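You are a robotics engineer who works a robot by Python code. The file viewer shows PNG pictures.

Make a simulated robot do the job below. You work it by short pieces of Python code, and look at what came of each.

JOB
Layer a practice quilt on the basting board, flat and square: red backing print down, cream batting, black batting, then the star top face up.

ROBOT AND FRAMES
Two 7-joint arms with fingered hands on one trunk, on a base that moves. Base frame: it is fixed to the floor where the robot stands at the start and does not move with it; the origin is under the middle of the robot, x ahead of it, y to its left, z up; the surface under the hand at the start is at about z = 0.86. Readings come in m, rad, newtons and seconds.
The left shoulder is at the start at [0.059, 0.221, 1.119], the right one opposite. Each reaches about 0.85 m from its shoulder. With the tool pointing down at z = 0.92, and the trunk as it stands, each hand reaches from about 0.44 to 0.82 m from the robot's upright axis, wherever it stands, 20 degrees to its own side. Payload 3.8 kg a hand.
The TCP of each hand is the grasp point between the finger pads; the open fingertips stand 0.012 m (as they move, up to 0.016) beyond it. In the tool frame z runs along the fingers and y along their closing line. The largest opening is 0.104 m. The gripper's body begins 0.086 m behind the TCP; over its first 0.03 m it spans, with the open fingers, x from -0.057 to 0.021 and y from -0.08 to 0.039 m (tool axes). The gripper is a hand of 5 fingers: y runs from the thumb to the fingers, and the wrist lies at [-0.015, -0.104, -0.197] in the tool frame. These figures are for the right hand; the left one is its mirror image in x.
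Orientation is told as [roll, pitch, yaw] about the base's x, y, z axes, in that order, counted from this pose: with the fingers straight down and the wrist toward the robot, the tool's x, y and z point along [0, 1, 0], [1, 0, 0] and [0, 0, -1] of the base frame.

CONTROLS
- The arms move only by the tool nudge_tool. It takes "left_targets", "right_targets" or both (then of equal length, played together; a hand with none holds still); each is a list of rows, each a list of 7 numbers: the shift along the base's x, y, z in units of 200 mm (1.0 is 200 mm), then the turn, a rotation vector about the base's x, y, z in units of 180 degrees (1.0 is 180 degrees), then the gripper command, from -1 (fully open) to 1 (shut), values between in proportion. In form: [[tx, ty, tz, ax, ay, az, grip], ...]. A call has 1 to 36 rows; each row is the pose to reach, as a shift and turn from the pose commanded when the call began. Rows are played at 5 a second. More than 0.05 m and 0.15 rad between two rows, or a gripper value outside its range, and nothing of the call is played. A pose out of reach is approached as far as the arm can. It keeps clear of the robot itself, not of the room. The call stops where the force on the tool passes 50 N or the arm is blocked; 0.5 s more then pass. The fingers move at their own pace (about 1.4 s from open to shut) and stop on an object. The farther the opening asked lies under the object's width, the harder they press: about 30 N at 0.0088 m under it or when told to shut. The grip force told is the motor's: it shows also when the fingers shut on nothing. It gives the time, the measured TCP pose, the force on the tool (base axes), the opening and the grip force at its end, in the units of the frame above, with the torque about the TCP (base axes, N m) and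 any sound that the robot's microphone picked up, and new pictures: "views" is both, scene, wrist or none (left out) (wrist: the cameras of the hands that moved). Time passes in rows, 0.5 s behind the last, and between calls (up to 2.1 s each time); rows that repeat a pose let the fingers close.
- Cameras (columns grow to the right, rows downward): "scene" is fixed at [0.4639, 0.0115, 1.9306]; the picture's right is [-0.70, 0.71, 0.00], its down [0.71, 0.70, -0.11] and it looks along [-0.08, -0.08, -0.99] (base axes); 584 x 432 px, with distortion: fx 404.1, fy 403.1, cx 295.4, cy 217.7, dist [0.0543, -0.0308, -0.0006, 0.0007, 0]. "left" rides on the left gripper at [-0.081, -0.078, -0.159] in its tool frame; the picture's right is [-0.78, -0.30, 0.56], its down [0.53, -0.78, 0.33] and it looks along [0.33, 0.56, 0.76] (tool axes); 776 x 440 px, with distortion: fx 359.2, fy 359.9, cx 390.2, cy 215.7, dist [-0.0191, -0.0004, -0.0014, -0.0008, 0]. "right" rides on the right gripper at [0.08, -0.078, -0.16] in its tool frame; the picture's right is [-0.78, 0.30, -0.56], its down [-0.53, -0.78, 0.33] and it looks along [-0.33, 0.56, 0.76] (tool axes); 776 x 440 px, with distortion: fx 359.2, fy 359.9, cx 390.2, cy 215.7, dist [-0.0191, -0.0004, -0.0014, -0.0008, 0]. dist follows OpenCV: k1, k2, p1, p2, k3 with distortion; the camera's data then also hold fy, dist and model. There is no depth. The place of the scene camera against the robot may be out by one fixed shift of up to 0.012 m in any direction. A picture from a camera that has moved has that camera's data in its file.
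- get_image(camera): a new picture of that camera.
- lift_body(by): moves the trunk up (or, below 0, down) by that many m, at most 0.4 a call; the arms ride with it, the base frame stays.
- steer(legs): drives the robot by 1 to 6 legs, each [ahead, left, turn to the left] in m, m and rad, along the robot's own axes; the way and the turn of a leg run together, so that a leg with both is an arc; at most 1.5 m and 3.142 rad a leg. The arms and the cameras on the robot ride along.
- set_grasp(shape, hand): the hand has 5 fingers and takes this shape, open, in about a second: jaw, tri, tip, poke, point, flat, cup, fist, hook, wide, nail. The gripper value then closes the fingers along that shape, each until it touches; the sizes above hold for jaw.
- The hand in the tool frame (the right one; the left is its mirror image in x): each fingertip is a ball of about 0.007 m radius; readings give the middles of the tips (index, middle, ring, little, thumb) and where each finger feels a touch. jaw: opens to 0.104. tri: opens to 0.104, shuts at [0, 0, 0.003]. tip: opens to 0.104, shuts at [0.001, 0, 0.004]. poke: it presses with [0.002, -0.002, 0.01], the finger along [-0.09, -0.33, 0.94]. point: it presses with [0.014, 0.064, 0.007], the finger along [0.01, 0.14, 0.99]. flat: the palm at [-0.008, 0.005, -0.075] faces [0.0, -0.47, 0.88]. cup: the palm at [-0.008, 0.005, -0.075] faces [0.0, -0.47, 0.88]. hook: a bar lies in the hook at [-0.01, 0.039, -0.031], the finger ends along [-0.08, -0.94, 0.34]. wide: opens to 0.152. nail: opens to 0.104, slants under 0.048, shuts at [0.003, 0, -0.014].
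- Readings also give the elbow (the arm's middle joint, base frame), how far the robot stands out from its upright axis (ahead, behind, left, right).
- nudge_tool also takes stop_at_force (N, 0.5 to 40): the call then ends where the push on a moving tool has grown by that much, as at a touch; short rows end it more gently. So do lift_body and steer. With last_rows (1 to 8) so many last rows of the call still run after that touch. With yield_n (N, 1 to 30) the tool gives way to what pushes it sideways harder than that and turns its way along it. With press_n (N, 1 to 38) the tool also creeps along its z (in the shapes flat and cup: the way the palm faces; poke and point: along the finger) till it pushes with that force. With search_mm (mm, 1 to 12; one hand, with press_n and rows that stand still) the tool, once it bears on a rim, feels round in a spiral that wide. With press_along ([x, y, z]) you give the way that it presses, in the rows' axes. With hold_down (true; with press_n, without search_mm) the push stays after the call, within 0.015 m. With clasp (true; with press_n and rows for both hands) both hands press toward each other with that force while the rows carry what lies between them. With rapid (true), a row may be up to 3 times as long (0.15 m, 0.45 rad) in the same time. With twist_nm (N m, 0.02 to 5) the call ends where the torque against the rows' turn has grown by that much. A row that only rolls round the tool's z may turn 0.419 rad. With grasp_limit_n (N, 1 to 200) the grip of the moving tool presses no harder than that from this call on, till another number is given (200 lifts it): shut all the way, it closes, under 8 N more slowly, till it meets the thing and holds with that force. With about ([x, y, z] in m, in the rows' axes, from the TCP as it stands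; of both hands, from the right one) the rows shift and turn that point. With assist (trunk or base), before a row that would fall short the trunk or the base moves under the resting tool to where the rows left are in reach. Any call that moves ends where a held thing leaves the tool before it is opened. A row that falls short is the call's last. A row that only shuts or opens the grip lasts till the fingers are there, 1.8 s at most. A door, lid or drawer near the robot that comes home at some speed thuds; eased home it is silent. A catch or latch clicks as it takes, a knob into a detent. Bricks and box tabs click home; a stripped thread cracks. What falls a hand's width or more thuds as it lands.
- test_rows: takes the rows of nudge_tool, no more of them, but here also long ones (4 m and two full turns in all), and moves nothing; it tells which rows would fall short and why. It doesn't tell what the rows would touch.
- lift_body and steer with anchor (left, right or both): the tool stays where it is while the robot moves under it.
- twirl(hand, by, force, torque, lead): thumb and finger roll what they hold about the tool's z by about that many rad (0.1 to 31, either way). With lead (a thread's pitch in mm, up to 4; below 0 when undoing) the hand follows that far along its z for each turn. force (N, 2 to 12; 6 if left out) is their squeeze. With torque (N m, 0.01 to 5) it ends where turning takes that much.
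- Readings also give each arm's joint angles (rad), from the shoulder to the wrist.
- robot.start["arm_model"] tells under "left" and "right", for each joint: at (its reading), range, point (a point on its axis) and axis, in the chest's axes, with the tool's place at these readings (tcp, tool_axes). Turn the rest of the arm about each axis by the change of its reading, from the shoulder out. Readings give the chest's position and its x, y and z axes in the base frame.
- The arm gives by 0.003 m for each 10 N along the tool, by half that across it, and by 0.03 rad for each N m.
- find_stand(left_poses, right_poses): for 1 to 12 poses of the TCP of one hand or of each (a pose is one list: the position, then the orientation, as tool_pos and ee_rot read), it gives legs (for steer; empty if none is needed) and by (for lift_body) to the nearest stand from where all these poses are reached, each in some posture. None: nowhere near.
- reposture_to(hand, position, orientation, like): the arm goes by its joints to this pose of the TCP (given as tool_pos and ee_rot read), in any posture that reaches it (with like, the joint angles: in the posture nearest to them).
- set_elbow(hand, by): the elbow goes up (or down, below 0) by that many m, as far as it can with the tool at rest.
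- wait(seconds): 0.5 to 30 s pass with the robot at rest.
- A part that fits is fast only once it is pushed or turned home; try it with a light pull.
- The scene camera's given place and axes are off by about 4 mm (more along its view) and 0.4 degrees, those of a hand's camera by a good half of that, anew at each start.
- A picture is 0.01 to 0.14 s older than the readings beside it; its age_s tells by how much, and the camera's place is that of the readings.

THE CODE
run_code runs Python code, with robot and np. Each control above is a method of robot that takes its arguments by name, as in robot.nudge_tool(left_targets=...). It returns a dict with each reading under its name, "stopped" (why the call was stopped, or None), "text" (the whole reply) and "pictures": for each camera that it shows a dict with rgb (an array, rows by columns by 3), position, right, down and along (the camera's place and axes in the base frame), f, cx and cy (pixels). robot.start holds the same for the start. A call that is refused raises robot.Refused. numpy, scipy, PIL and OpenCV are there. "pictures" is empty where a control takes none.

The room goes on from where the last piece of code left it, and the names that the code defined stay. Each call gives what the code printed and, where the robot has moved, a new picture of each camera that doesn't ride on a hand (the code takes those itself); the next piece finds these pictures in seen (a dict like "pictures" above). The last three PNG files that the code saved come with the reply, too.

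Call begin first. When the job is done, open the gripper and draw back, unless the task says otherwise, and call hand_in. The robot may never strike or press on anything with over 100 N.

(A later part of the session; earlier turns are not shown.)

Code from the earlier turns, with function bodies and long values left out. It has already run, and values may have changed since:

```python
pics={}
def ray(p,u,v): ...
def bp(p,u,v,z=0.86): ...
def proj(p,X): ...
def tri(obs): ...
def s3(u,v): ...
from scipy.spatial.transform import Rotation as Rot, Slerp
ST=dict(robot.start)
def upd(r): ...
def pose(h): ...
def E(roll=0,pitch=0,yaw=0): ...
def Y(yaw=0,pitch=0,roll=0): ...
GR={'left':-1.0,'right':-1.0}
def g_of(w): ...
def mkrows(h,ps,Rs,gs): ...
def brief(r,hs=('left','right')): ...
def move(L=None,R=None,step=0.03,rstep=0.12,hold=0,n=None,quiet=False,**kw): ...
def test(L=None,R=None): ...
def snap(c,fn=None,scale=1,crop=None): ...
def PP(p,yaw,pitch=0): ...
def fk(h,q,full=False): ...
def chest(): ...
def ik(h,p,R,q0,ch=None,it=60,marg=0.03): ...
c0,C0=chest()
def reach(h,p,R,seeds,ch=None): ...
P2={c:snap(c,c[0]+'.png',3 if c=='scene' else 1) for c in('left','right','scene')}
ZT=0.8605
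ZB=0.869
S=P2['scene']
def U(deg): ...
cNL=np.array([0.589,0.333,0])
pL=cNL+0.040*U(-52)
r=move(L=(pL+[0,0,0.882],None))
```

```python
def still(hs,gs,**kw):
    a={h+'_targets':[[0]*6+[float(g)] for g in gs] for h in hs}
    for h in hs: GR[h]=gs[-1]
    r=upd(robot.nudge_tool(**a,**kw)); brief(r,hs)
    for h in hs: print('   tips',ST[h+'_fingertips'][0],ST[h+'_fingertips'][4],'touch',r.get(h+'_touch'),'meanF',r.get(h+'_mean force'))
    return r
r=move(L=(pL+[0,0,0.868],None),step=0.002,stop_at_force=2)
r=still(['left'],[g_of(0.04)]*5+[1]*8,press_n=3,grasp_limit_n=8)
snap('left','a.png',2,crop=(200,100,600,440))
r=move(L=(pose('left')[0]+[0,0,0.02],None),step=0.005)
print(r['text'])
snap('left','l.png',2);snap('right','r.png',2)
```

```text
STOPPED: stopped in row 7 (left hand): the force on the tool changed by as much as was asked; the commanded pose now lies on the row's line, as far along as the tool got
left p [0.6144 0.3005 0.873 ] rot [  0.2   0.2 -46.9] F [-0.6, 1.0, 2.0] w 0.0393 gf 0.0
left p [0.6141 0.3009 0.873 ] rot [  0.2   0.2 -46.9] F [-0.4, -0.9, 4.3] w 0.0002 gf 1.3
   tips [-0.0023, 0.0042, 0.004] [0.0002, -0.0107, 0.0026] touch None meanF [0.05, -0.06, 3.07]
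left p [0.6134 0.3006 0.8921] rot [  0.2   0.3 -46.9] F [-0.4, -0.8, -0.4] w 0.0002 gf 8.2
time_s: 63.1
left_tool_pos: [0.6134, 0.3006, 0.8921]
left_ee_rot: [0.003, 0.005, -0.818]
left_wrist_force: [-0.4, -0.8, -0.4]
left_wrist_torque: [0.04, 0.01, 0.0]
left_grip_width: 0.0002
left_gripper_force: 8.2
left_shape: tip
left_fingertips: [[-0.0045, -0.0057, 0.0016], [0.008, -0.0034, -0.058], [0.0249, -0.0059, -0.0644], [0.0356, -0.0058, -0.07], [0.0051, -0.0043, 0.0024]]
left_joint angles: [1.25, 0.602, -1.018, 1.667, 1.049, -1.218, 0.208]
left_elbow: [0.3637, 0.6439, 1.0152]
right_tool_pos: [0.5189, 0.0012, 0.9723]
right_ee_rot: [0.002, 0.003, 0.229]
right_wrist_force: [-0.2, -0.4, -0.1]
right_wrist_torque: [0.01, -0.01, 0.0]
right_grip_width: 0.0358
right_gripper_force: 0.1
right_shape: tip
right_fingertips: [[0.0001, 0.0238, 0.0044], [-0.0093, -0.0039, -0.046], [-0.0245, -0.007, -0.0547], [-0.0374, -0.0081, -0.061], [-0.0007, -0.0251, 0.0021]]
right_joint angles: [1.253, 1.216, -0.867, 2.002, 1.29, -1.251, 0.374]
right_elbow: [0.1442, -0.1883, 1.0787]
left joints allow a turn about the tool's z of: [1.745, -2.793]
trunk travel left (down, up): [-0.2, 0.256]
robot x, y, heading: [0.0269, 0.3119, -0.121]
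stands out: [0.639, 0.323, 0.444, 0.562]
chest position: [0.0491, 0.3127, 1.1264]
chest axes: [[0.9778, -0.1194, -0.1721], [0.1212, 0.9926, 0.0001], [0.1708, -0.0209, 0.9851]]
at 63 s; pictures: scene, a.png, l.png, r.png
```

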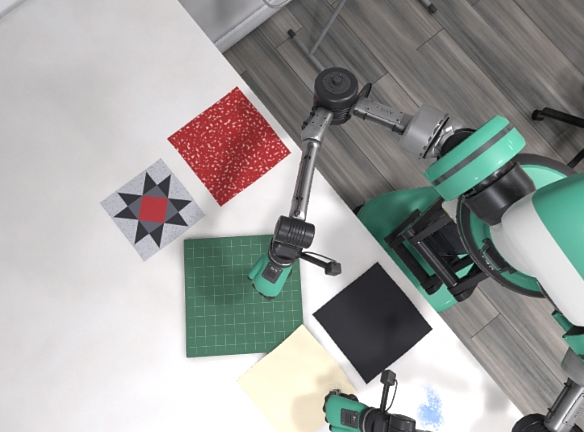

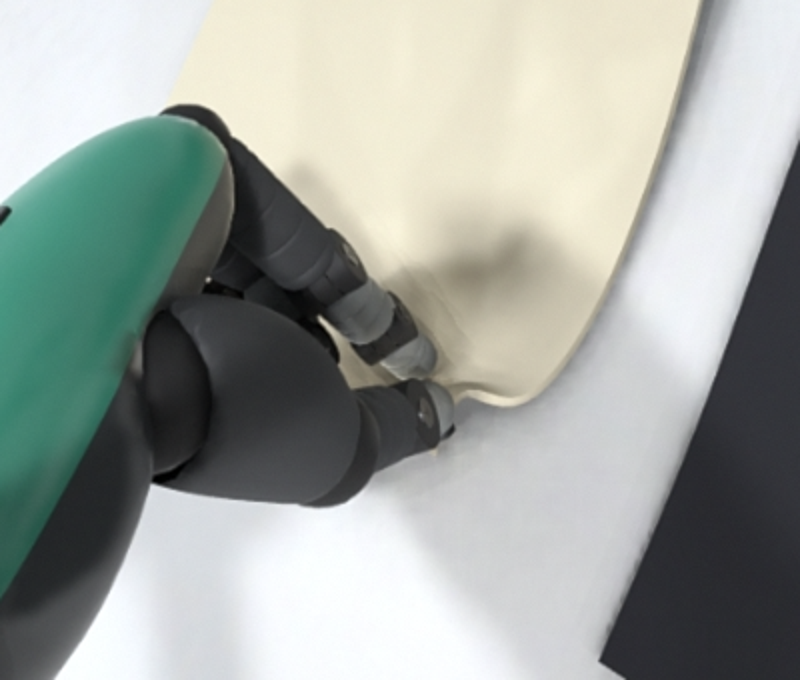

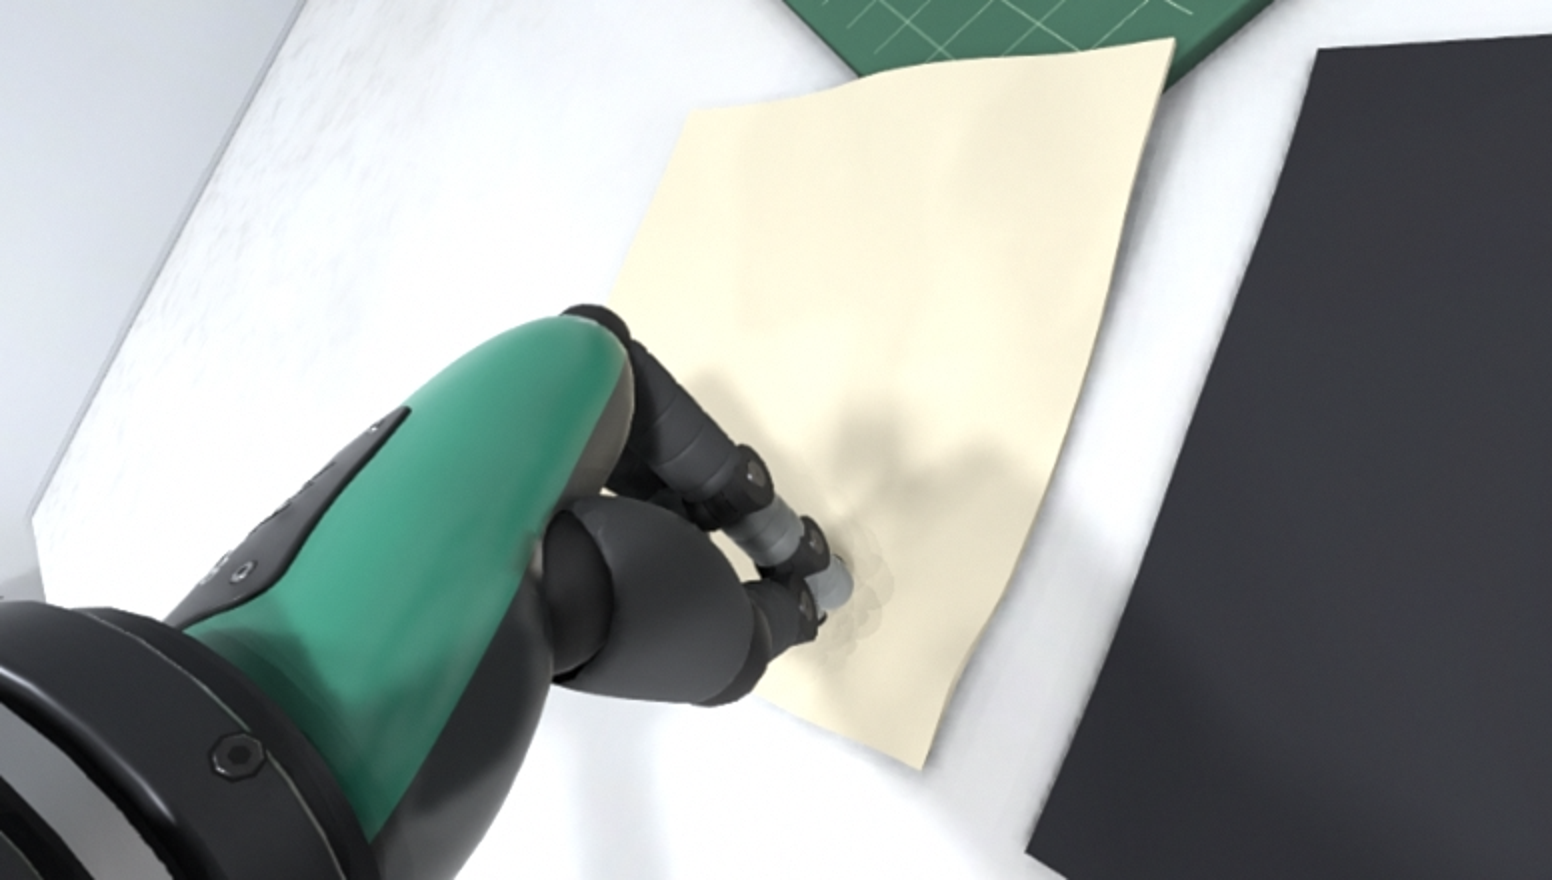

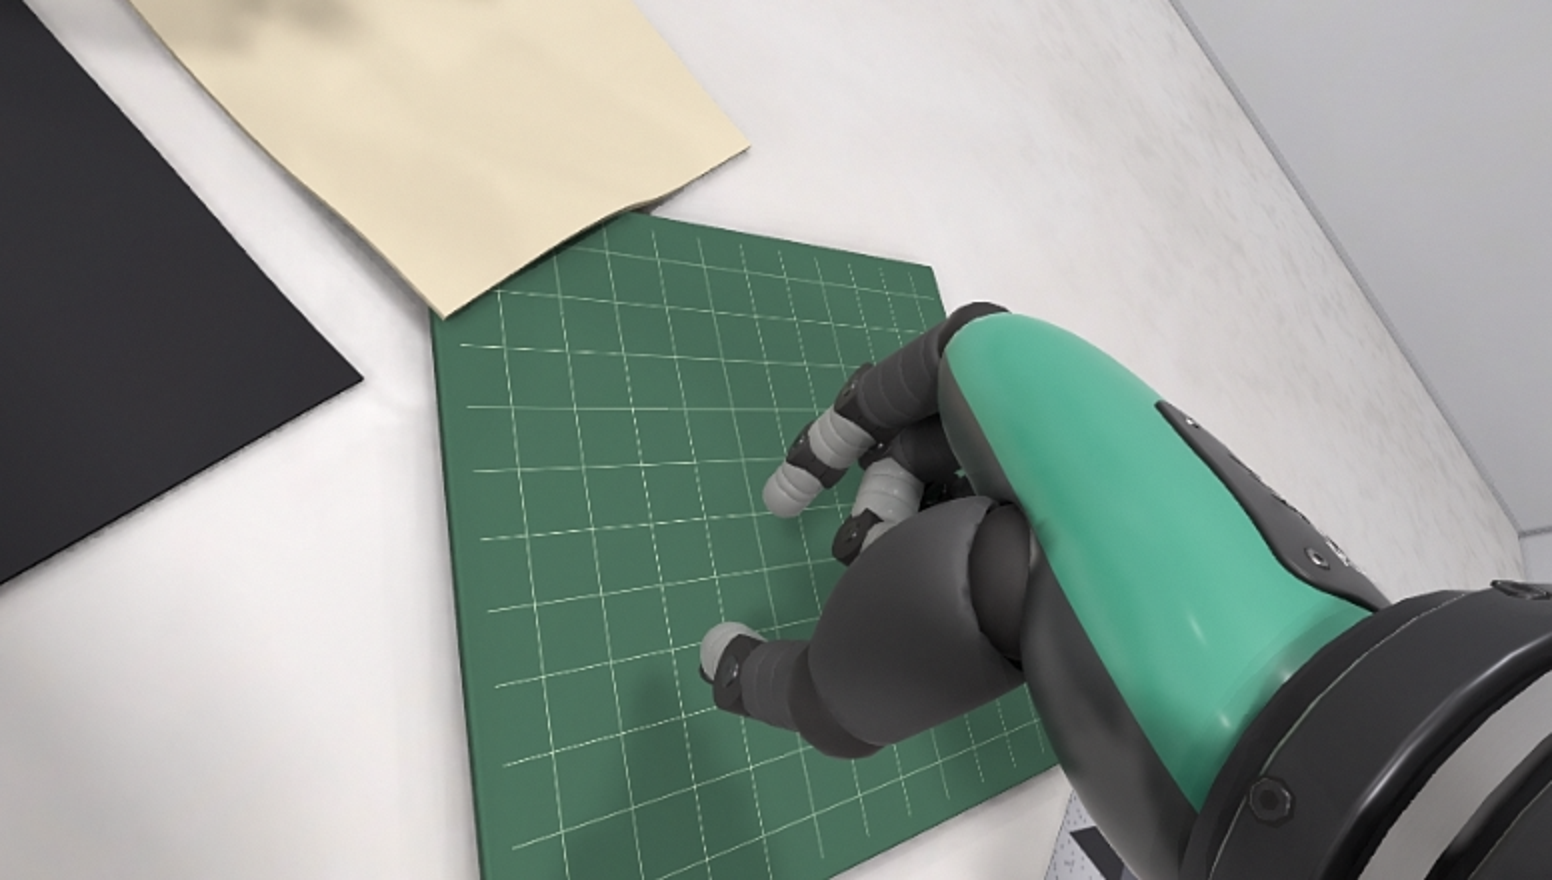

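```python
cNL=bp(pics['left'],922/2,769/2,ZT+0.002); print(cNL); cNL[2]=0
r=move(L=(None,None,g_of(0.07)),hold=1)
r=upd(robot.set_grasp(shape='jaw',hand='left'))
pL=cNL+0.056*U(-52)
r=move(L=(pL+[0,0,0.885],Y(-47),g_of(0.07)),hold=3)
r=move(L=(pL+[0,0,0.868],None),step=0.002,stop_at_force=2)
r=still(['left'],[g_of(0.07)]*5,press_n=3,grasp_limit_n=8)
snap('left','a.png',2,crop=(200,100,600,440))
r=still(['left'],[g_of(0.07)]*2+[g_of(0.03)]*3,press_n=3)
snap('left','b.png',2,crop=(200,100,600,440))
r=still(['left'],[1]*10,press_n=3)
snap('left','c.png',2,crop=(200,100,600,440))
```

```text
[0.5743 0.3397 0.8625]
left p [0.6131 0.3011 0.8924] rot [  0.2   0.3 -46.9] F [-0.3, -0.2, 0.3] w 0.0688 gf 0.1
left p [0.6103 0.2963 0.8856] rot [  0.3  -0.2 -47.3] F [0.2, 0.4, -0.3] w 0.0707 gf 0.0
STOPPED: stopped in row 8 (left hand): the force on the tool changed by as much as was asked; the commanded pose now lies on the row's line, as far along as the tool got
left p [0.6101 0.294  0.8745] rot [  0.3  -0.3 -47.3] F [0.1, 0.3, 1.6] w 0.0713 gf 0.0
left p [0.6101 0.294  0.8742] rot [  0.3  -0.3 -47.3] F [-1.1, 1.5, 3.3] w 0.0716 gf 0.1
   tips [-0.006, 0.0411, 0.0039] [0.0, -0.0435, 0.0035] touch None meanF [0.11, 0.39, 2.22]
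left p [0.6102 0.2938 0.8743] rot [  0.2  -0.4 -47.4] F [0.4, 0.5, 3.5] w 0.0341 gf 7.8
   tips [-0.006, 0.0247, 0.0037] [0.0003, -0.0258, 0.0026] touch None meanF [0.19, -0.13, 3.14]
left p [0.6085 0.2933 0.8719] rot [  0.3  -0.3 -47.3] F [-0.8, -0.6, 3.2] w 0.0141 gf 8.4
   tips [-0.0053, 0.0101, 0.0028] [-0.0006, -0.0077, -0.001] touch None meanF [0.42, -0.59, 2.78]
at 74 s; pictures: scene, a.png, b.png, c.png
```

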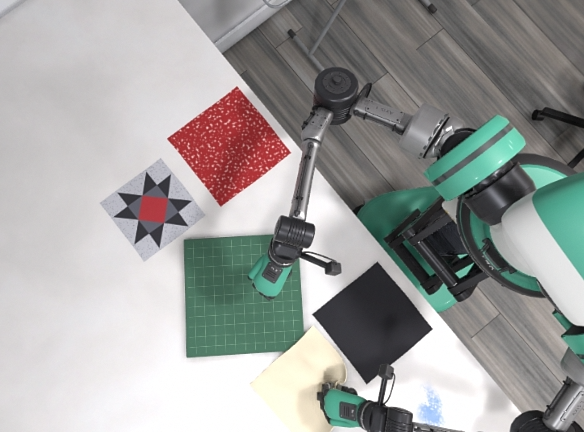

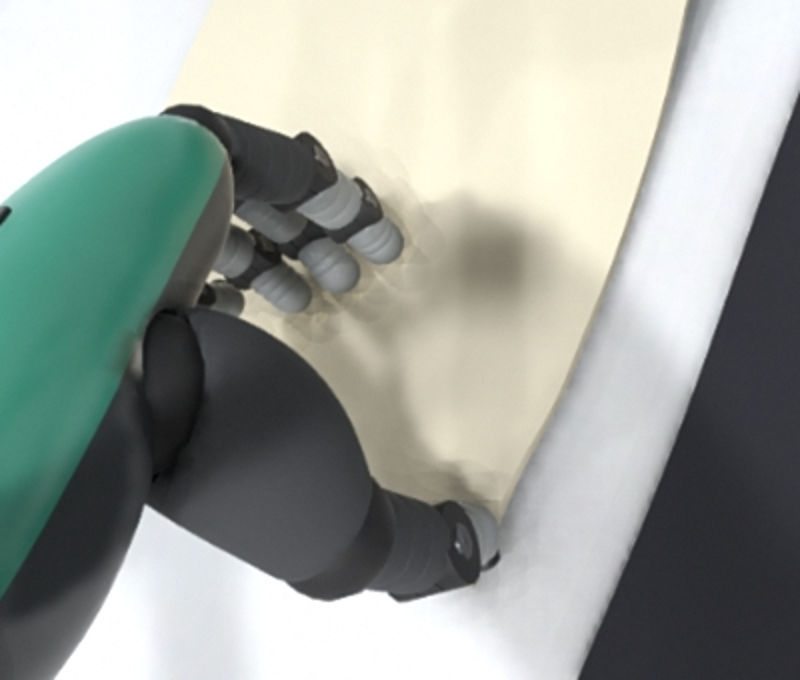

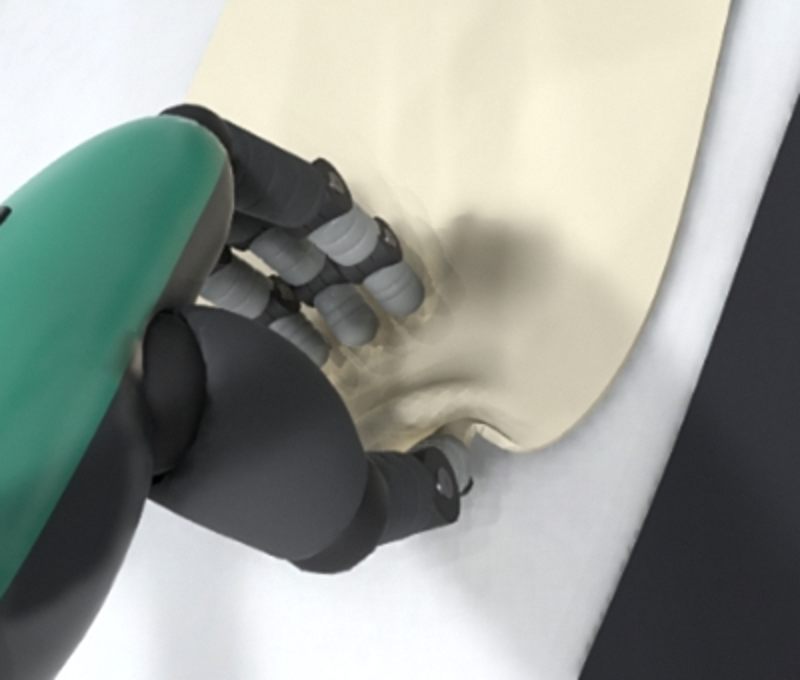

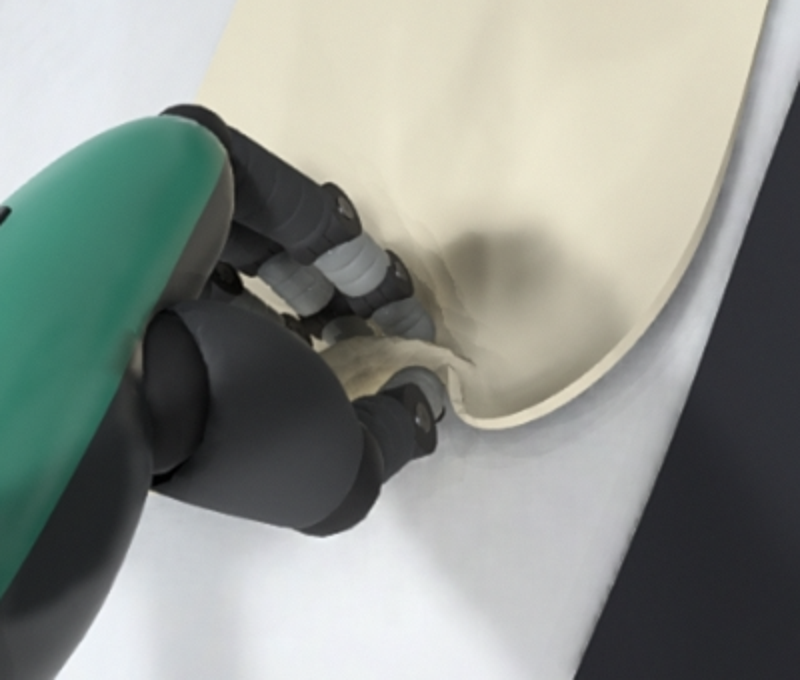

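```python
r=move(L=(pose('left')[0]+[0.005,0.01,0.03],None),step=0.005)
print(ST['left_fingertips'],r.get('left_touch'))
snap('left','a.png',2)
r=move(L=(pose('left')[0]+[0.035,0.09,0.0],None),step=0.01)
print(ST['left_fingertips'],r.get('left_touch'))
snap('left','l.png',2);snap('right','r.png',2)
```

```text
left p [0.6128 0.3048 0.9016] rot [  0.3  -0.2 -47.3] F [-0.3, -0.1, 0.1] w 0.0108 gf 8.1
[[-0.0057, 0.0105, 0.003], [0.0104, 0.0102, 0.003], [0.0268, 0.0073, -0.0004], [0.0428, 0.0079, -0.0121], [-0.0016, -0.0076, 0.0015]] None
left p [0.6491 0.3949 0.9007] rot [  0.2  -0.2 -47.3] F [0.1, -0.1, 0.3] w 0.0076 gf 8.2
[[-0.006, 0.0105, 0.0039], [0.0101, 0.009, 0.0029], [0.0271, 0.0048, -0.0002], [0.0428, 0.0073, -0.0127], [-0.0008, -0.0071, 0.0002]] None
at 79 s; pictures: scene, a.png, l.png, r.png
```

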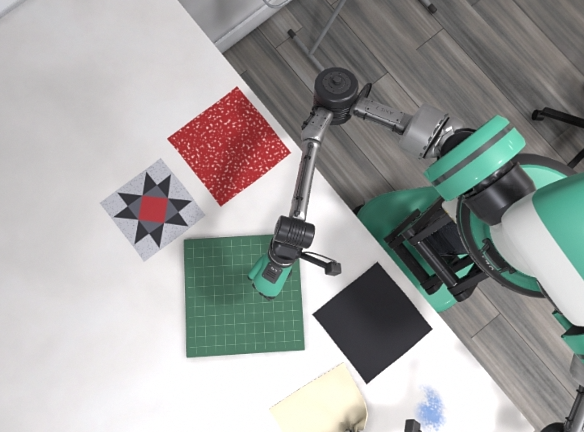

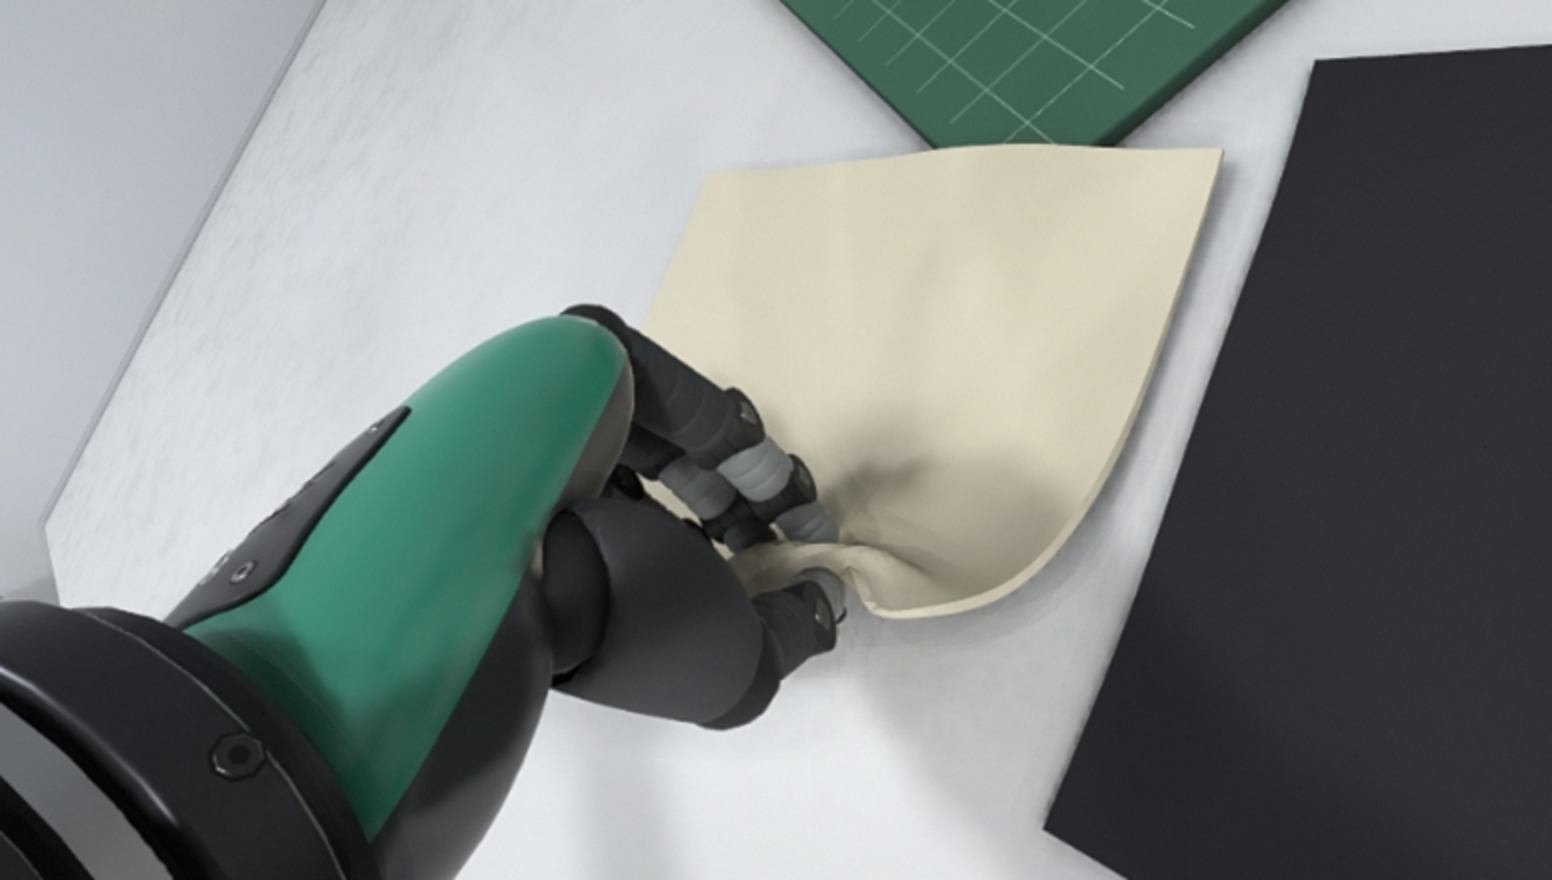

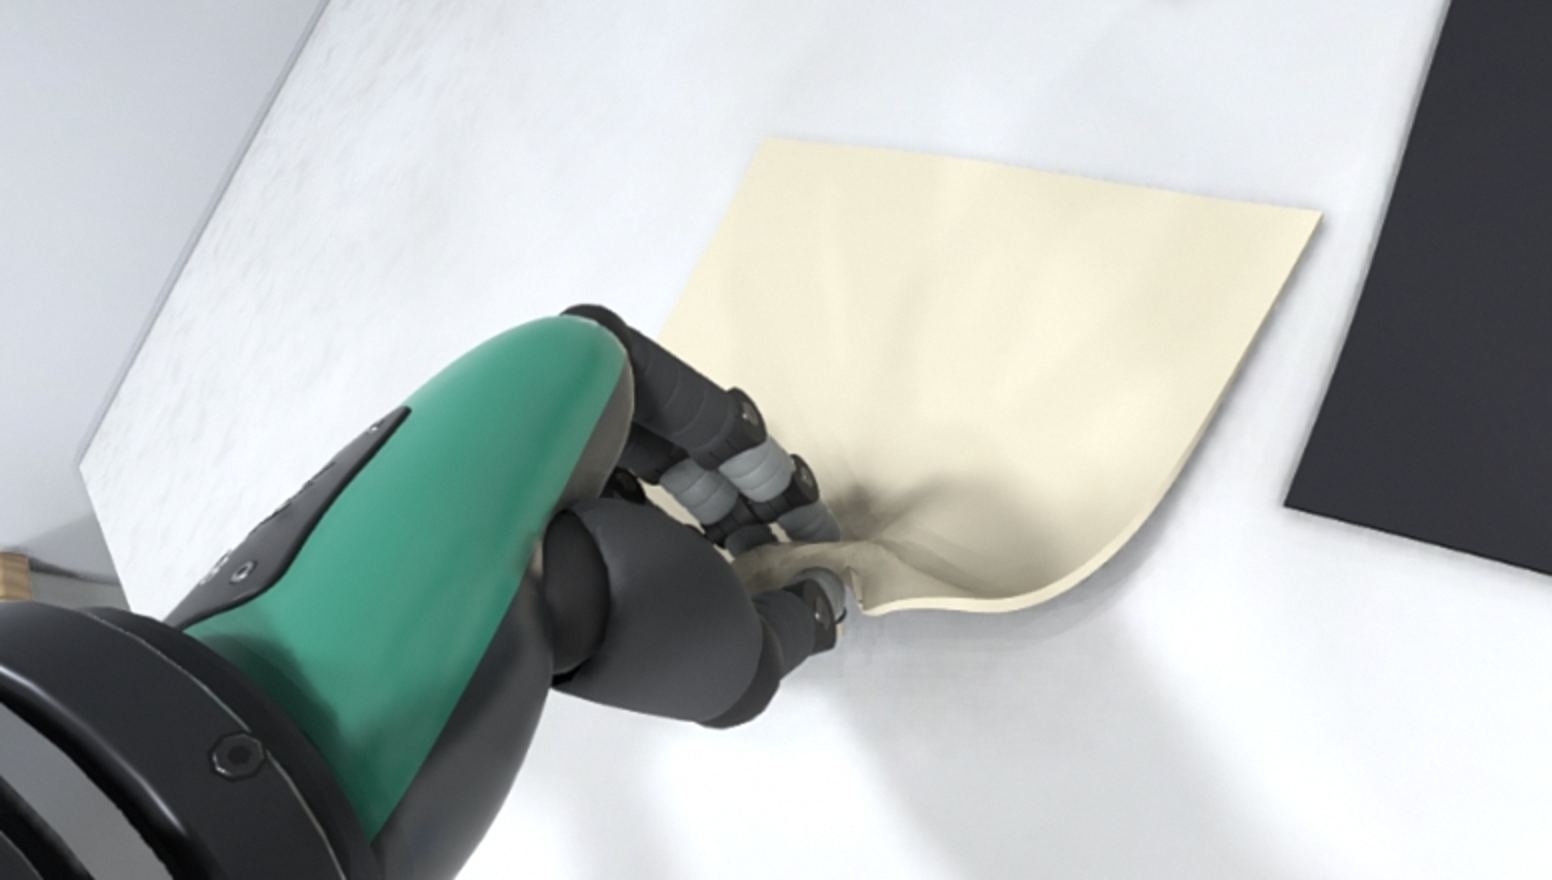

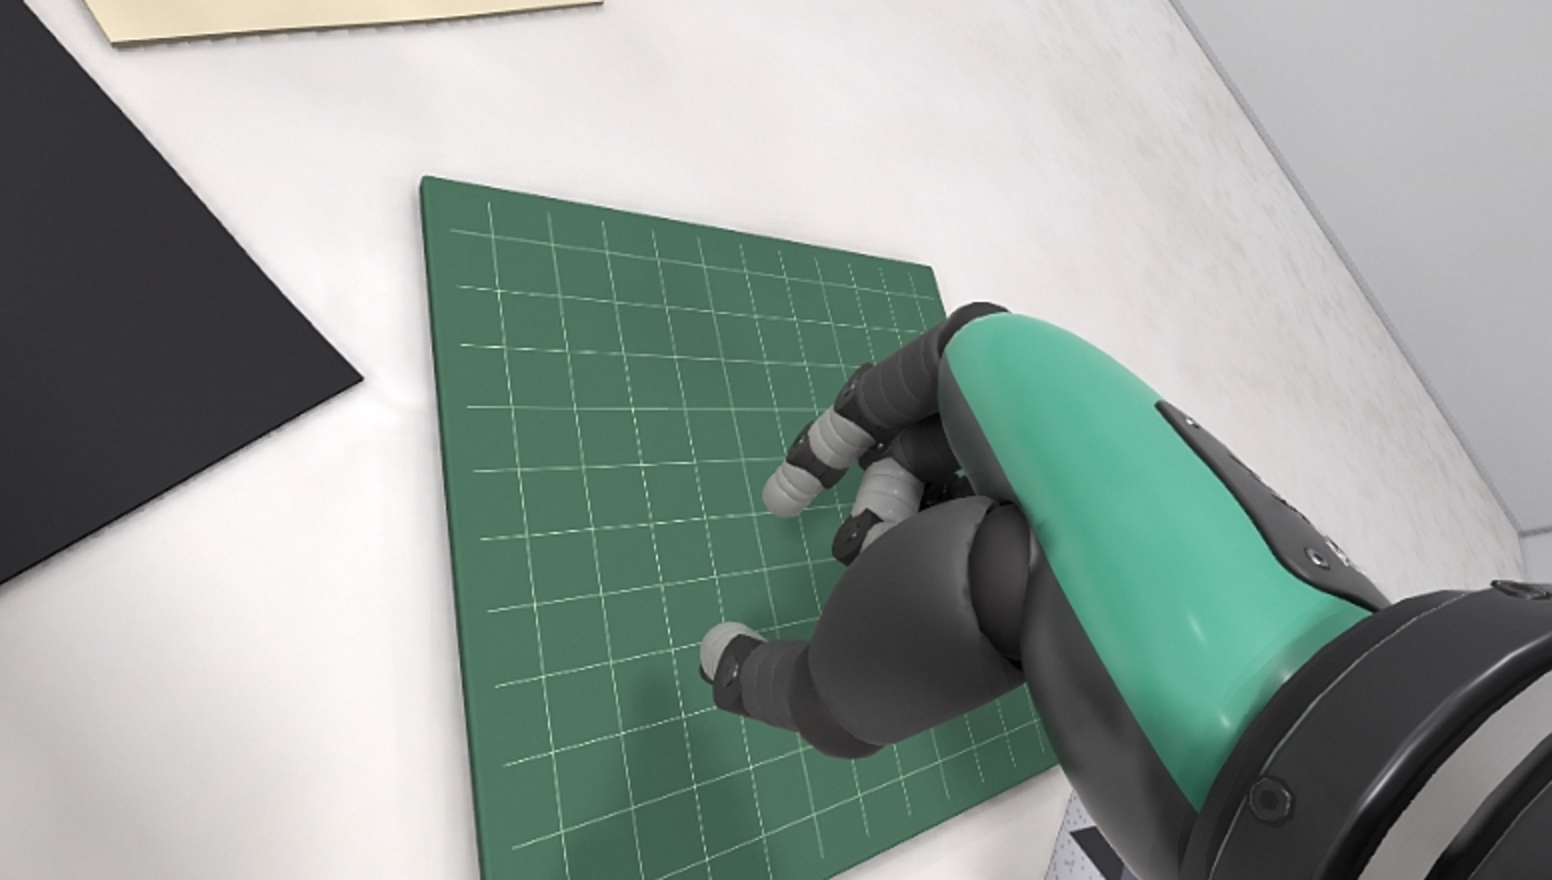

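```python
r=move(L=(pose('left')[0]+[0.04,0.0,0.06],None),step=0.01)
for i in range(3):
    r=upd(robot.wait(seconds=4)); print(ST['left_grip_width'],ST['left_fingertips'])
snap('left','a.png',2)
```

```text
left p [0.6879 0.3967 0.9623] rot [  0.1  -0.1 -47.2] F [-0.7, 0.3, -0.1] w 0.0076 gf 7.8
0.0076 [[-0.006, 0.0105, 0.0039], [0.0101, 0.009, 0.0029], [0.0271, 0.0048, -0.0002], [0.0428, 0.0073, -0.0127], [-0.0008, -0.0071, 0.0002]]
0.0076 [[-0.006, 0.0105, 0.0039], [0.0101, 0.009, 0.0029], [0.0271, 0.0048, -0.0002], [0.0428, 0.0073, -0.0127], [-0.0008, -0.0071, 0.0002]]
0.0076 [[-0.006, 0.0105, 0.0039], [0.0101, 0.009, 0.0029], [0.0271, 0.0048, -0.0002], [0.0428, 0.0073, -0.0127], [-0.0008, -0.0071, 0.0002]]
at 93 s; pictures: scene, a.png
```

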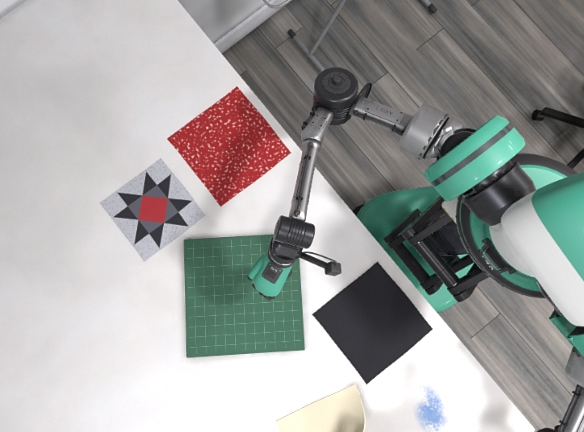

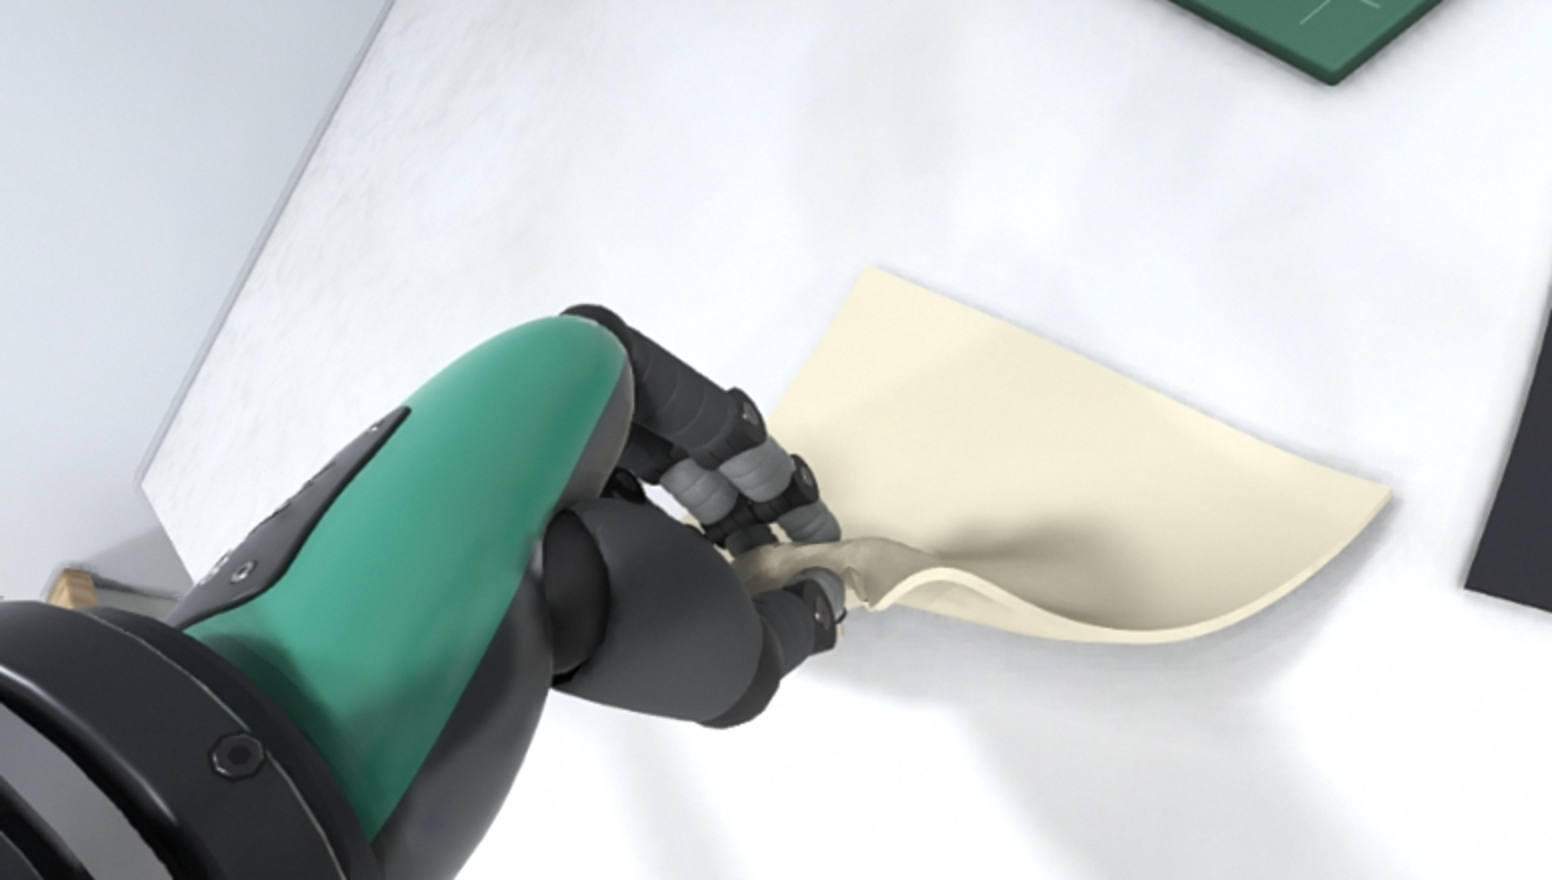

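```python
r=move(L=([0.665,0.395,0.885],None),step=0.01)
snap('left','a.png',2)
r=move(L=(None,None,g_of(0.06)),hold=3)
r=move(L=([0.64,0.42,0.97],None),step=0.02)
snap('left','l.png',2)
```

```text
left p [0.666  0.3935 0.8843] rot [  0.2  -0.2 -47.2] F [-0.9, -0.1, 0.0] w 0.0076 gf 7.7
left p [0.6663 0.3937 0.8839] rot [  0.2  -0.2 -47.2] F [0.0, 0.0, -0.5] w 0.0587 gf 0.1
left p [0.6386 0.4203 0.9706] rot [  0.3  -0.2 -47.3] F [0.1, 0.3, 0.0] w 0.0587 gf 0.1
at 99 s; pictures: scene, a.png, l.png
```

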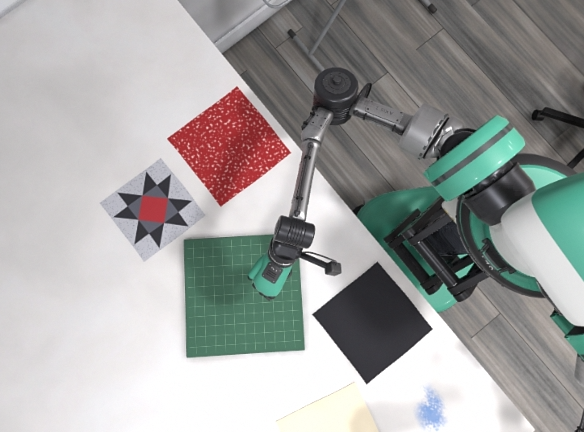

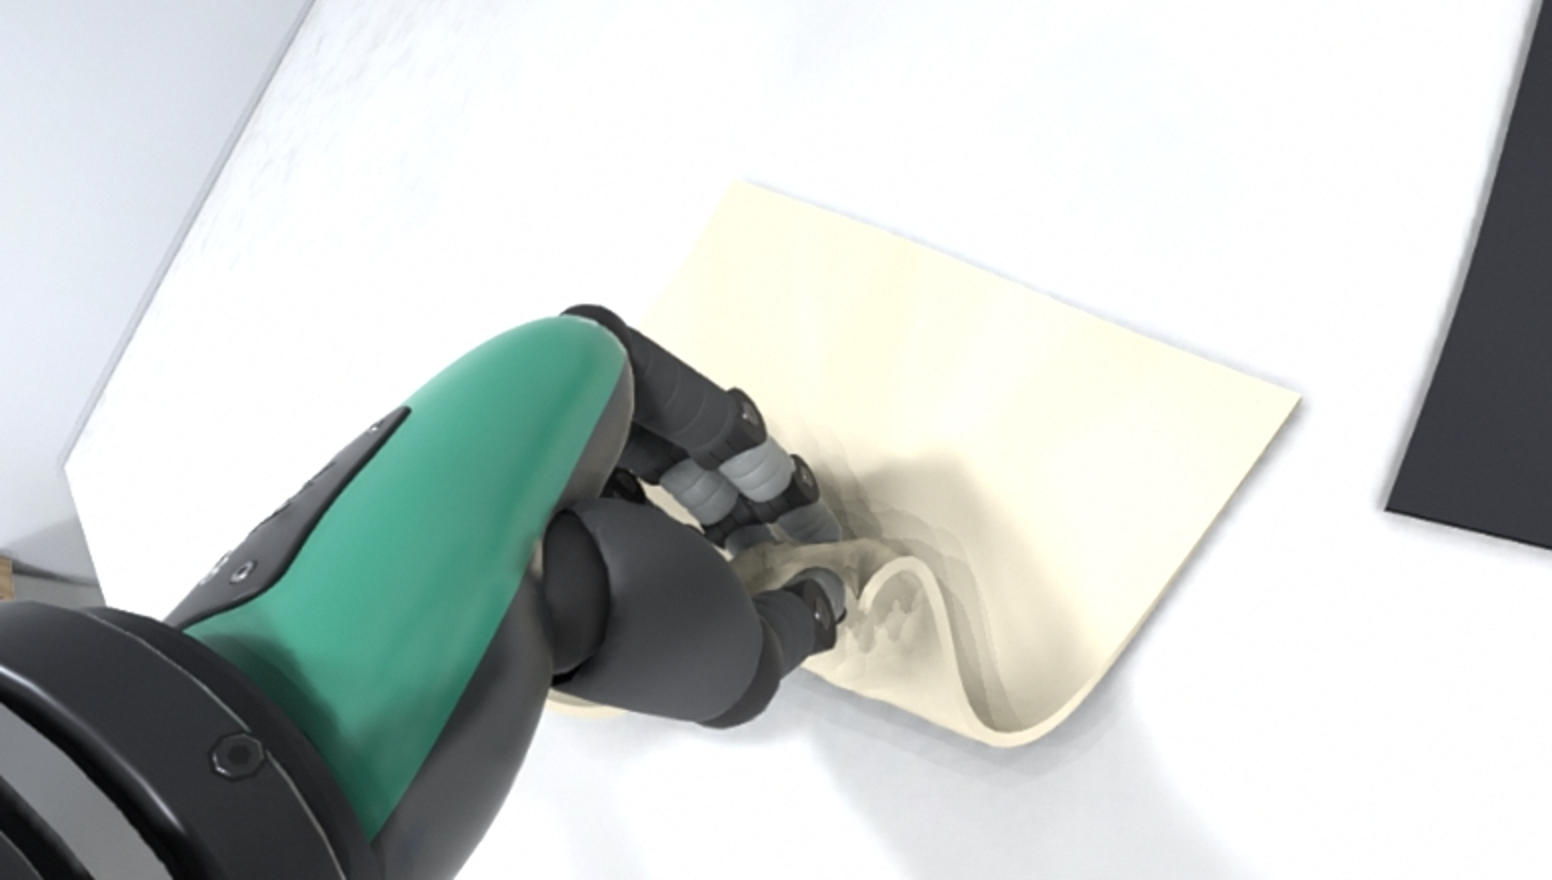

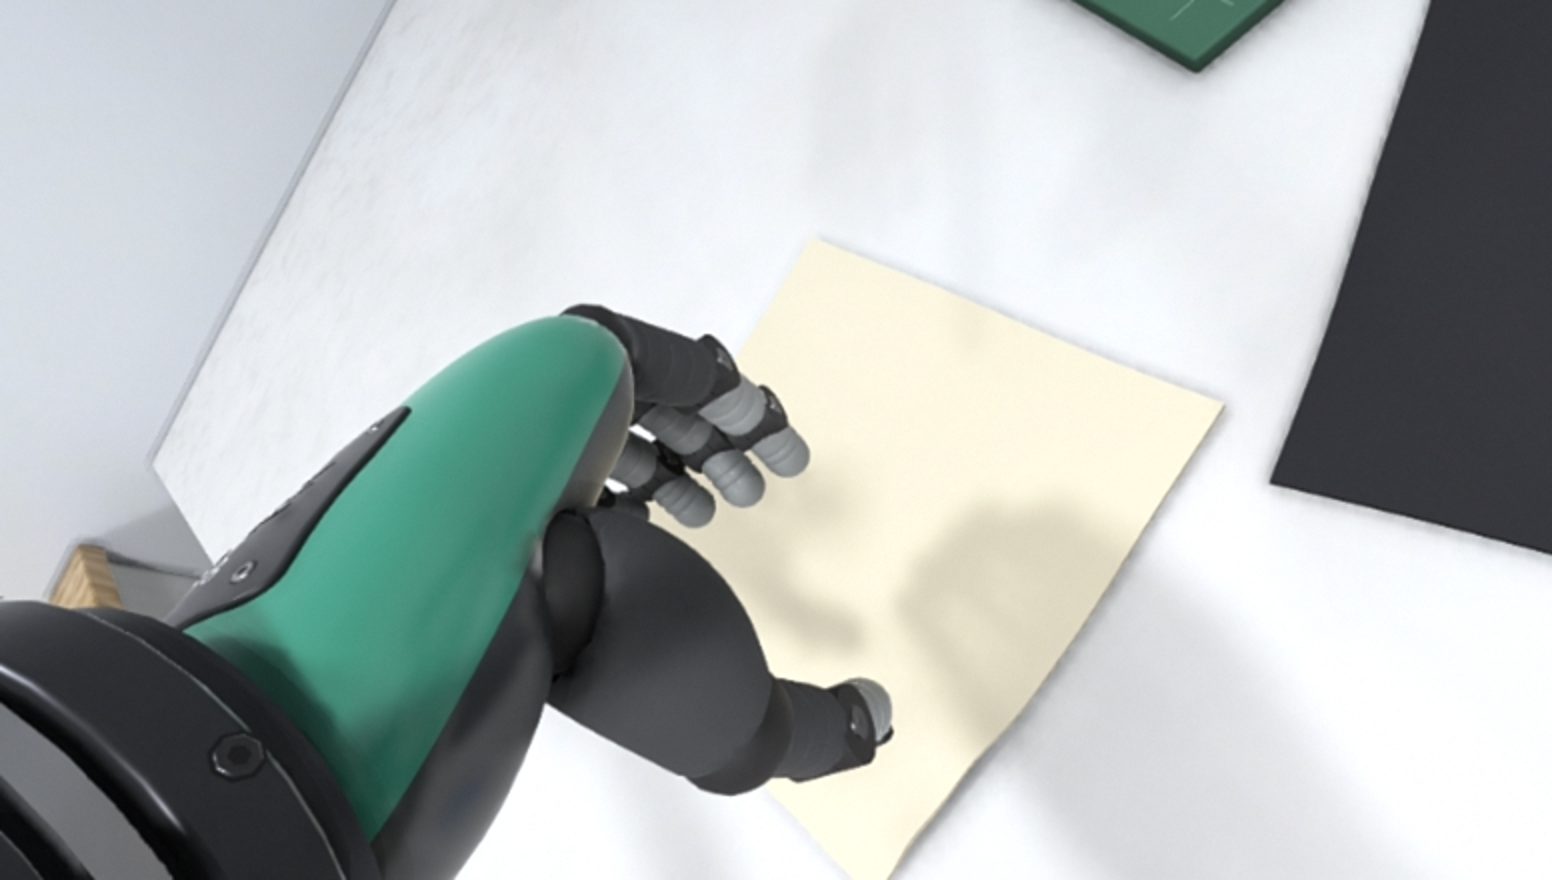

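```python
print('foot end',bp(S,*s3(1012,262),0.02),bp(S,*s3(873,97),0.02),'chair',bp(S,*s3(1597,345),0.03))
OFF=np.array([-0.004,-0.004,0])   # scene -> robot
def chest_at(x,y,hd,dz=0):
    Rz=Rot.from_euler('z',hd,degrees=True).as_matrix()
    return (np.array([x,y,0])+Rz@np.array([0.024,0,1.126+dz]),Rz@C0)
qn=np.array([1.25,0.9,-0.95,1.85,1.1,-1.25,0.4])
def ok(h,p,R,ch):
    q,e=ik(h,p,R,qn,ch,marg=0.08)
    return e,q
BC=np.array([0.6138,-0.0299,0])+OFF; BA=-42.0
for st in [(0.0,0.1,-7),(0.02,0.2,-7),(0.0,0.15,-20),(0.0,0.25,-20),(0.0,0.25,-30),(-0.03,-0.19,-7),(-0.01,0,-7)]:
    ch=chest_at(*st); out=[]
    for (s,z,pt) in [(0.12,1.10,0),(0.12,1.10,-30),(0.05,1.0,-30),(-0.10,0.89,-30),(-0.10,0.89,0)]:
        o=[]
        for h,sg in(('left',1),('right',-1)):
            p=BC+s*U(BA)+sg*0.09*U(BA+90)+[0,0,z]
            R=Y(BA)*Y(0,pt)*Y(-sg*20)
            e,q=ok(h,p,R,ch); o.append('%.3f/%.1f'%(e,q[3]))
        out.append(' '.join(o))
    print(st,' | '.join(out))
```

```text
foot end [-0.294  -0.4533  0.02  ] [-0.3345 -0.8145  0.02  ] chair [-0.8408  0.312   0.03  ]
(0.0, 0.1, -7) 0.084/0.1 0.000/1.3 | 0.000/0.5 0.000/1.7 | 0.000/1.2 0.000/2.0 | 0.000/1.8 0.000/2.2 | 0.000/1.6 0.000/2.1
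(0.02, 0.2, -7) 0.113/0.1 0.000/1.3 | 0.021/0.1 0.000/1.8 | 0.000/1.1 0.000/2.1 | 0.000/1.8 0.000/2.4 | 0.000/1.5 0.000/2.3
(0.0, 0.15, -20) 0.054/0.1 0.000/0.9 | 0.000/0.9 0.000/1.5 | 0.000/1.4 0.000/1.8 | 0.000/2.0 0.000/2.1 | 0.000/1.7 0.000/2.0
(0.0, 0.25, -20) 0.102/0.1 0.000/0.6 | 0.003/0.2 0.000/1.4 | 0.000/1.2 0.000/1.8 | 0.000/1.9 0.000/2.2 | 0.000/1.5 0.000/2.0
(0.0, 0.25, -30) 0.063/0.1 0.024/0.1 | 0.000/0.9 0.000/1.1 | 0.000/1.4 0.000/1.6 | 0.000/2.0 0.000/2.0 | 0.000/1.7 0.000/1.8
(-0.03, -0.19, -7) 0.061/0.1 0.000/0.5 | 0.000/0.5 0.000/1.0 | 0.000/1.1 0.000/1.1 | 0.000/1.4 0.047/1.3 | 0.000/1.3 0.003/1.2
(-0.01, 0, -7) 0.062/0.1 0.000/1.2 | 0.000/0.8 0.000/1.6 | 0.000/1.3 0.000/1.8 | 0.000/1.8 0.000/1.9 | 0.000/1.6 0.000/1.9
at 99 s; pictures: none, as the robot has not moved
```

```python
def rob(): 
    x,y,h=ST['robot x, y, heading']; return np.array([x,y,0]),np.degrees(h)
def RP(a,l,z):
    o,h=rob(); return o+a*U(h)+l*U(h+90)+[0,0,z]
def drive(x,y,hd,**kw):
    o,h=rob(); d=np.array([x,y,0])-o
    legs=[[float(d@U(h)),float(d@U(h+90)),0.0]]
    if abs(hd-h)>0.7: legs.append([0,0,float(np.radians(hd-h))])
    r=upd(robot.steer(legs=legs,**kw)); print('robot',rob(),r['stopped']); return r
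r=upd(robot.set_grasp(shape='jaw',hand='right'))
r=move(L=(RP(0.5,0.16,1.02),Y(-7-15),g_of(0.06)),R=(RP(0.5,-0.16,1.02),Y(-7+15),g_of(0.06)))
drive(-0.022,-0.15,-7)
print(ST['left_elbow'],ST['right_elbow'])
snap('left','l.png',2);snap('right','r.png',2)
```

```text
left p [0.5429 0.411  1.0206] rot [ -0.1  -0.3 -21.8] F [-0.1, -0.2, -0.1] w 0.0587 gf 0.1
right p [0.5056 0.0945 1.0198] rot [ 0.1 -0.1  8.1] F [-0.7, -0.2, -0.3] w 0.0587 gf 0.1
robot (array([-0.0212, -0.1417,  0.    ]), np.float64(-6.875493541569878)) None
[0.2788, 0.2685, 1.0683] [0.1572, -0.6217, 1.077]
at 104 s; pictures: scene, l.png, r.png
```

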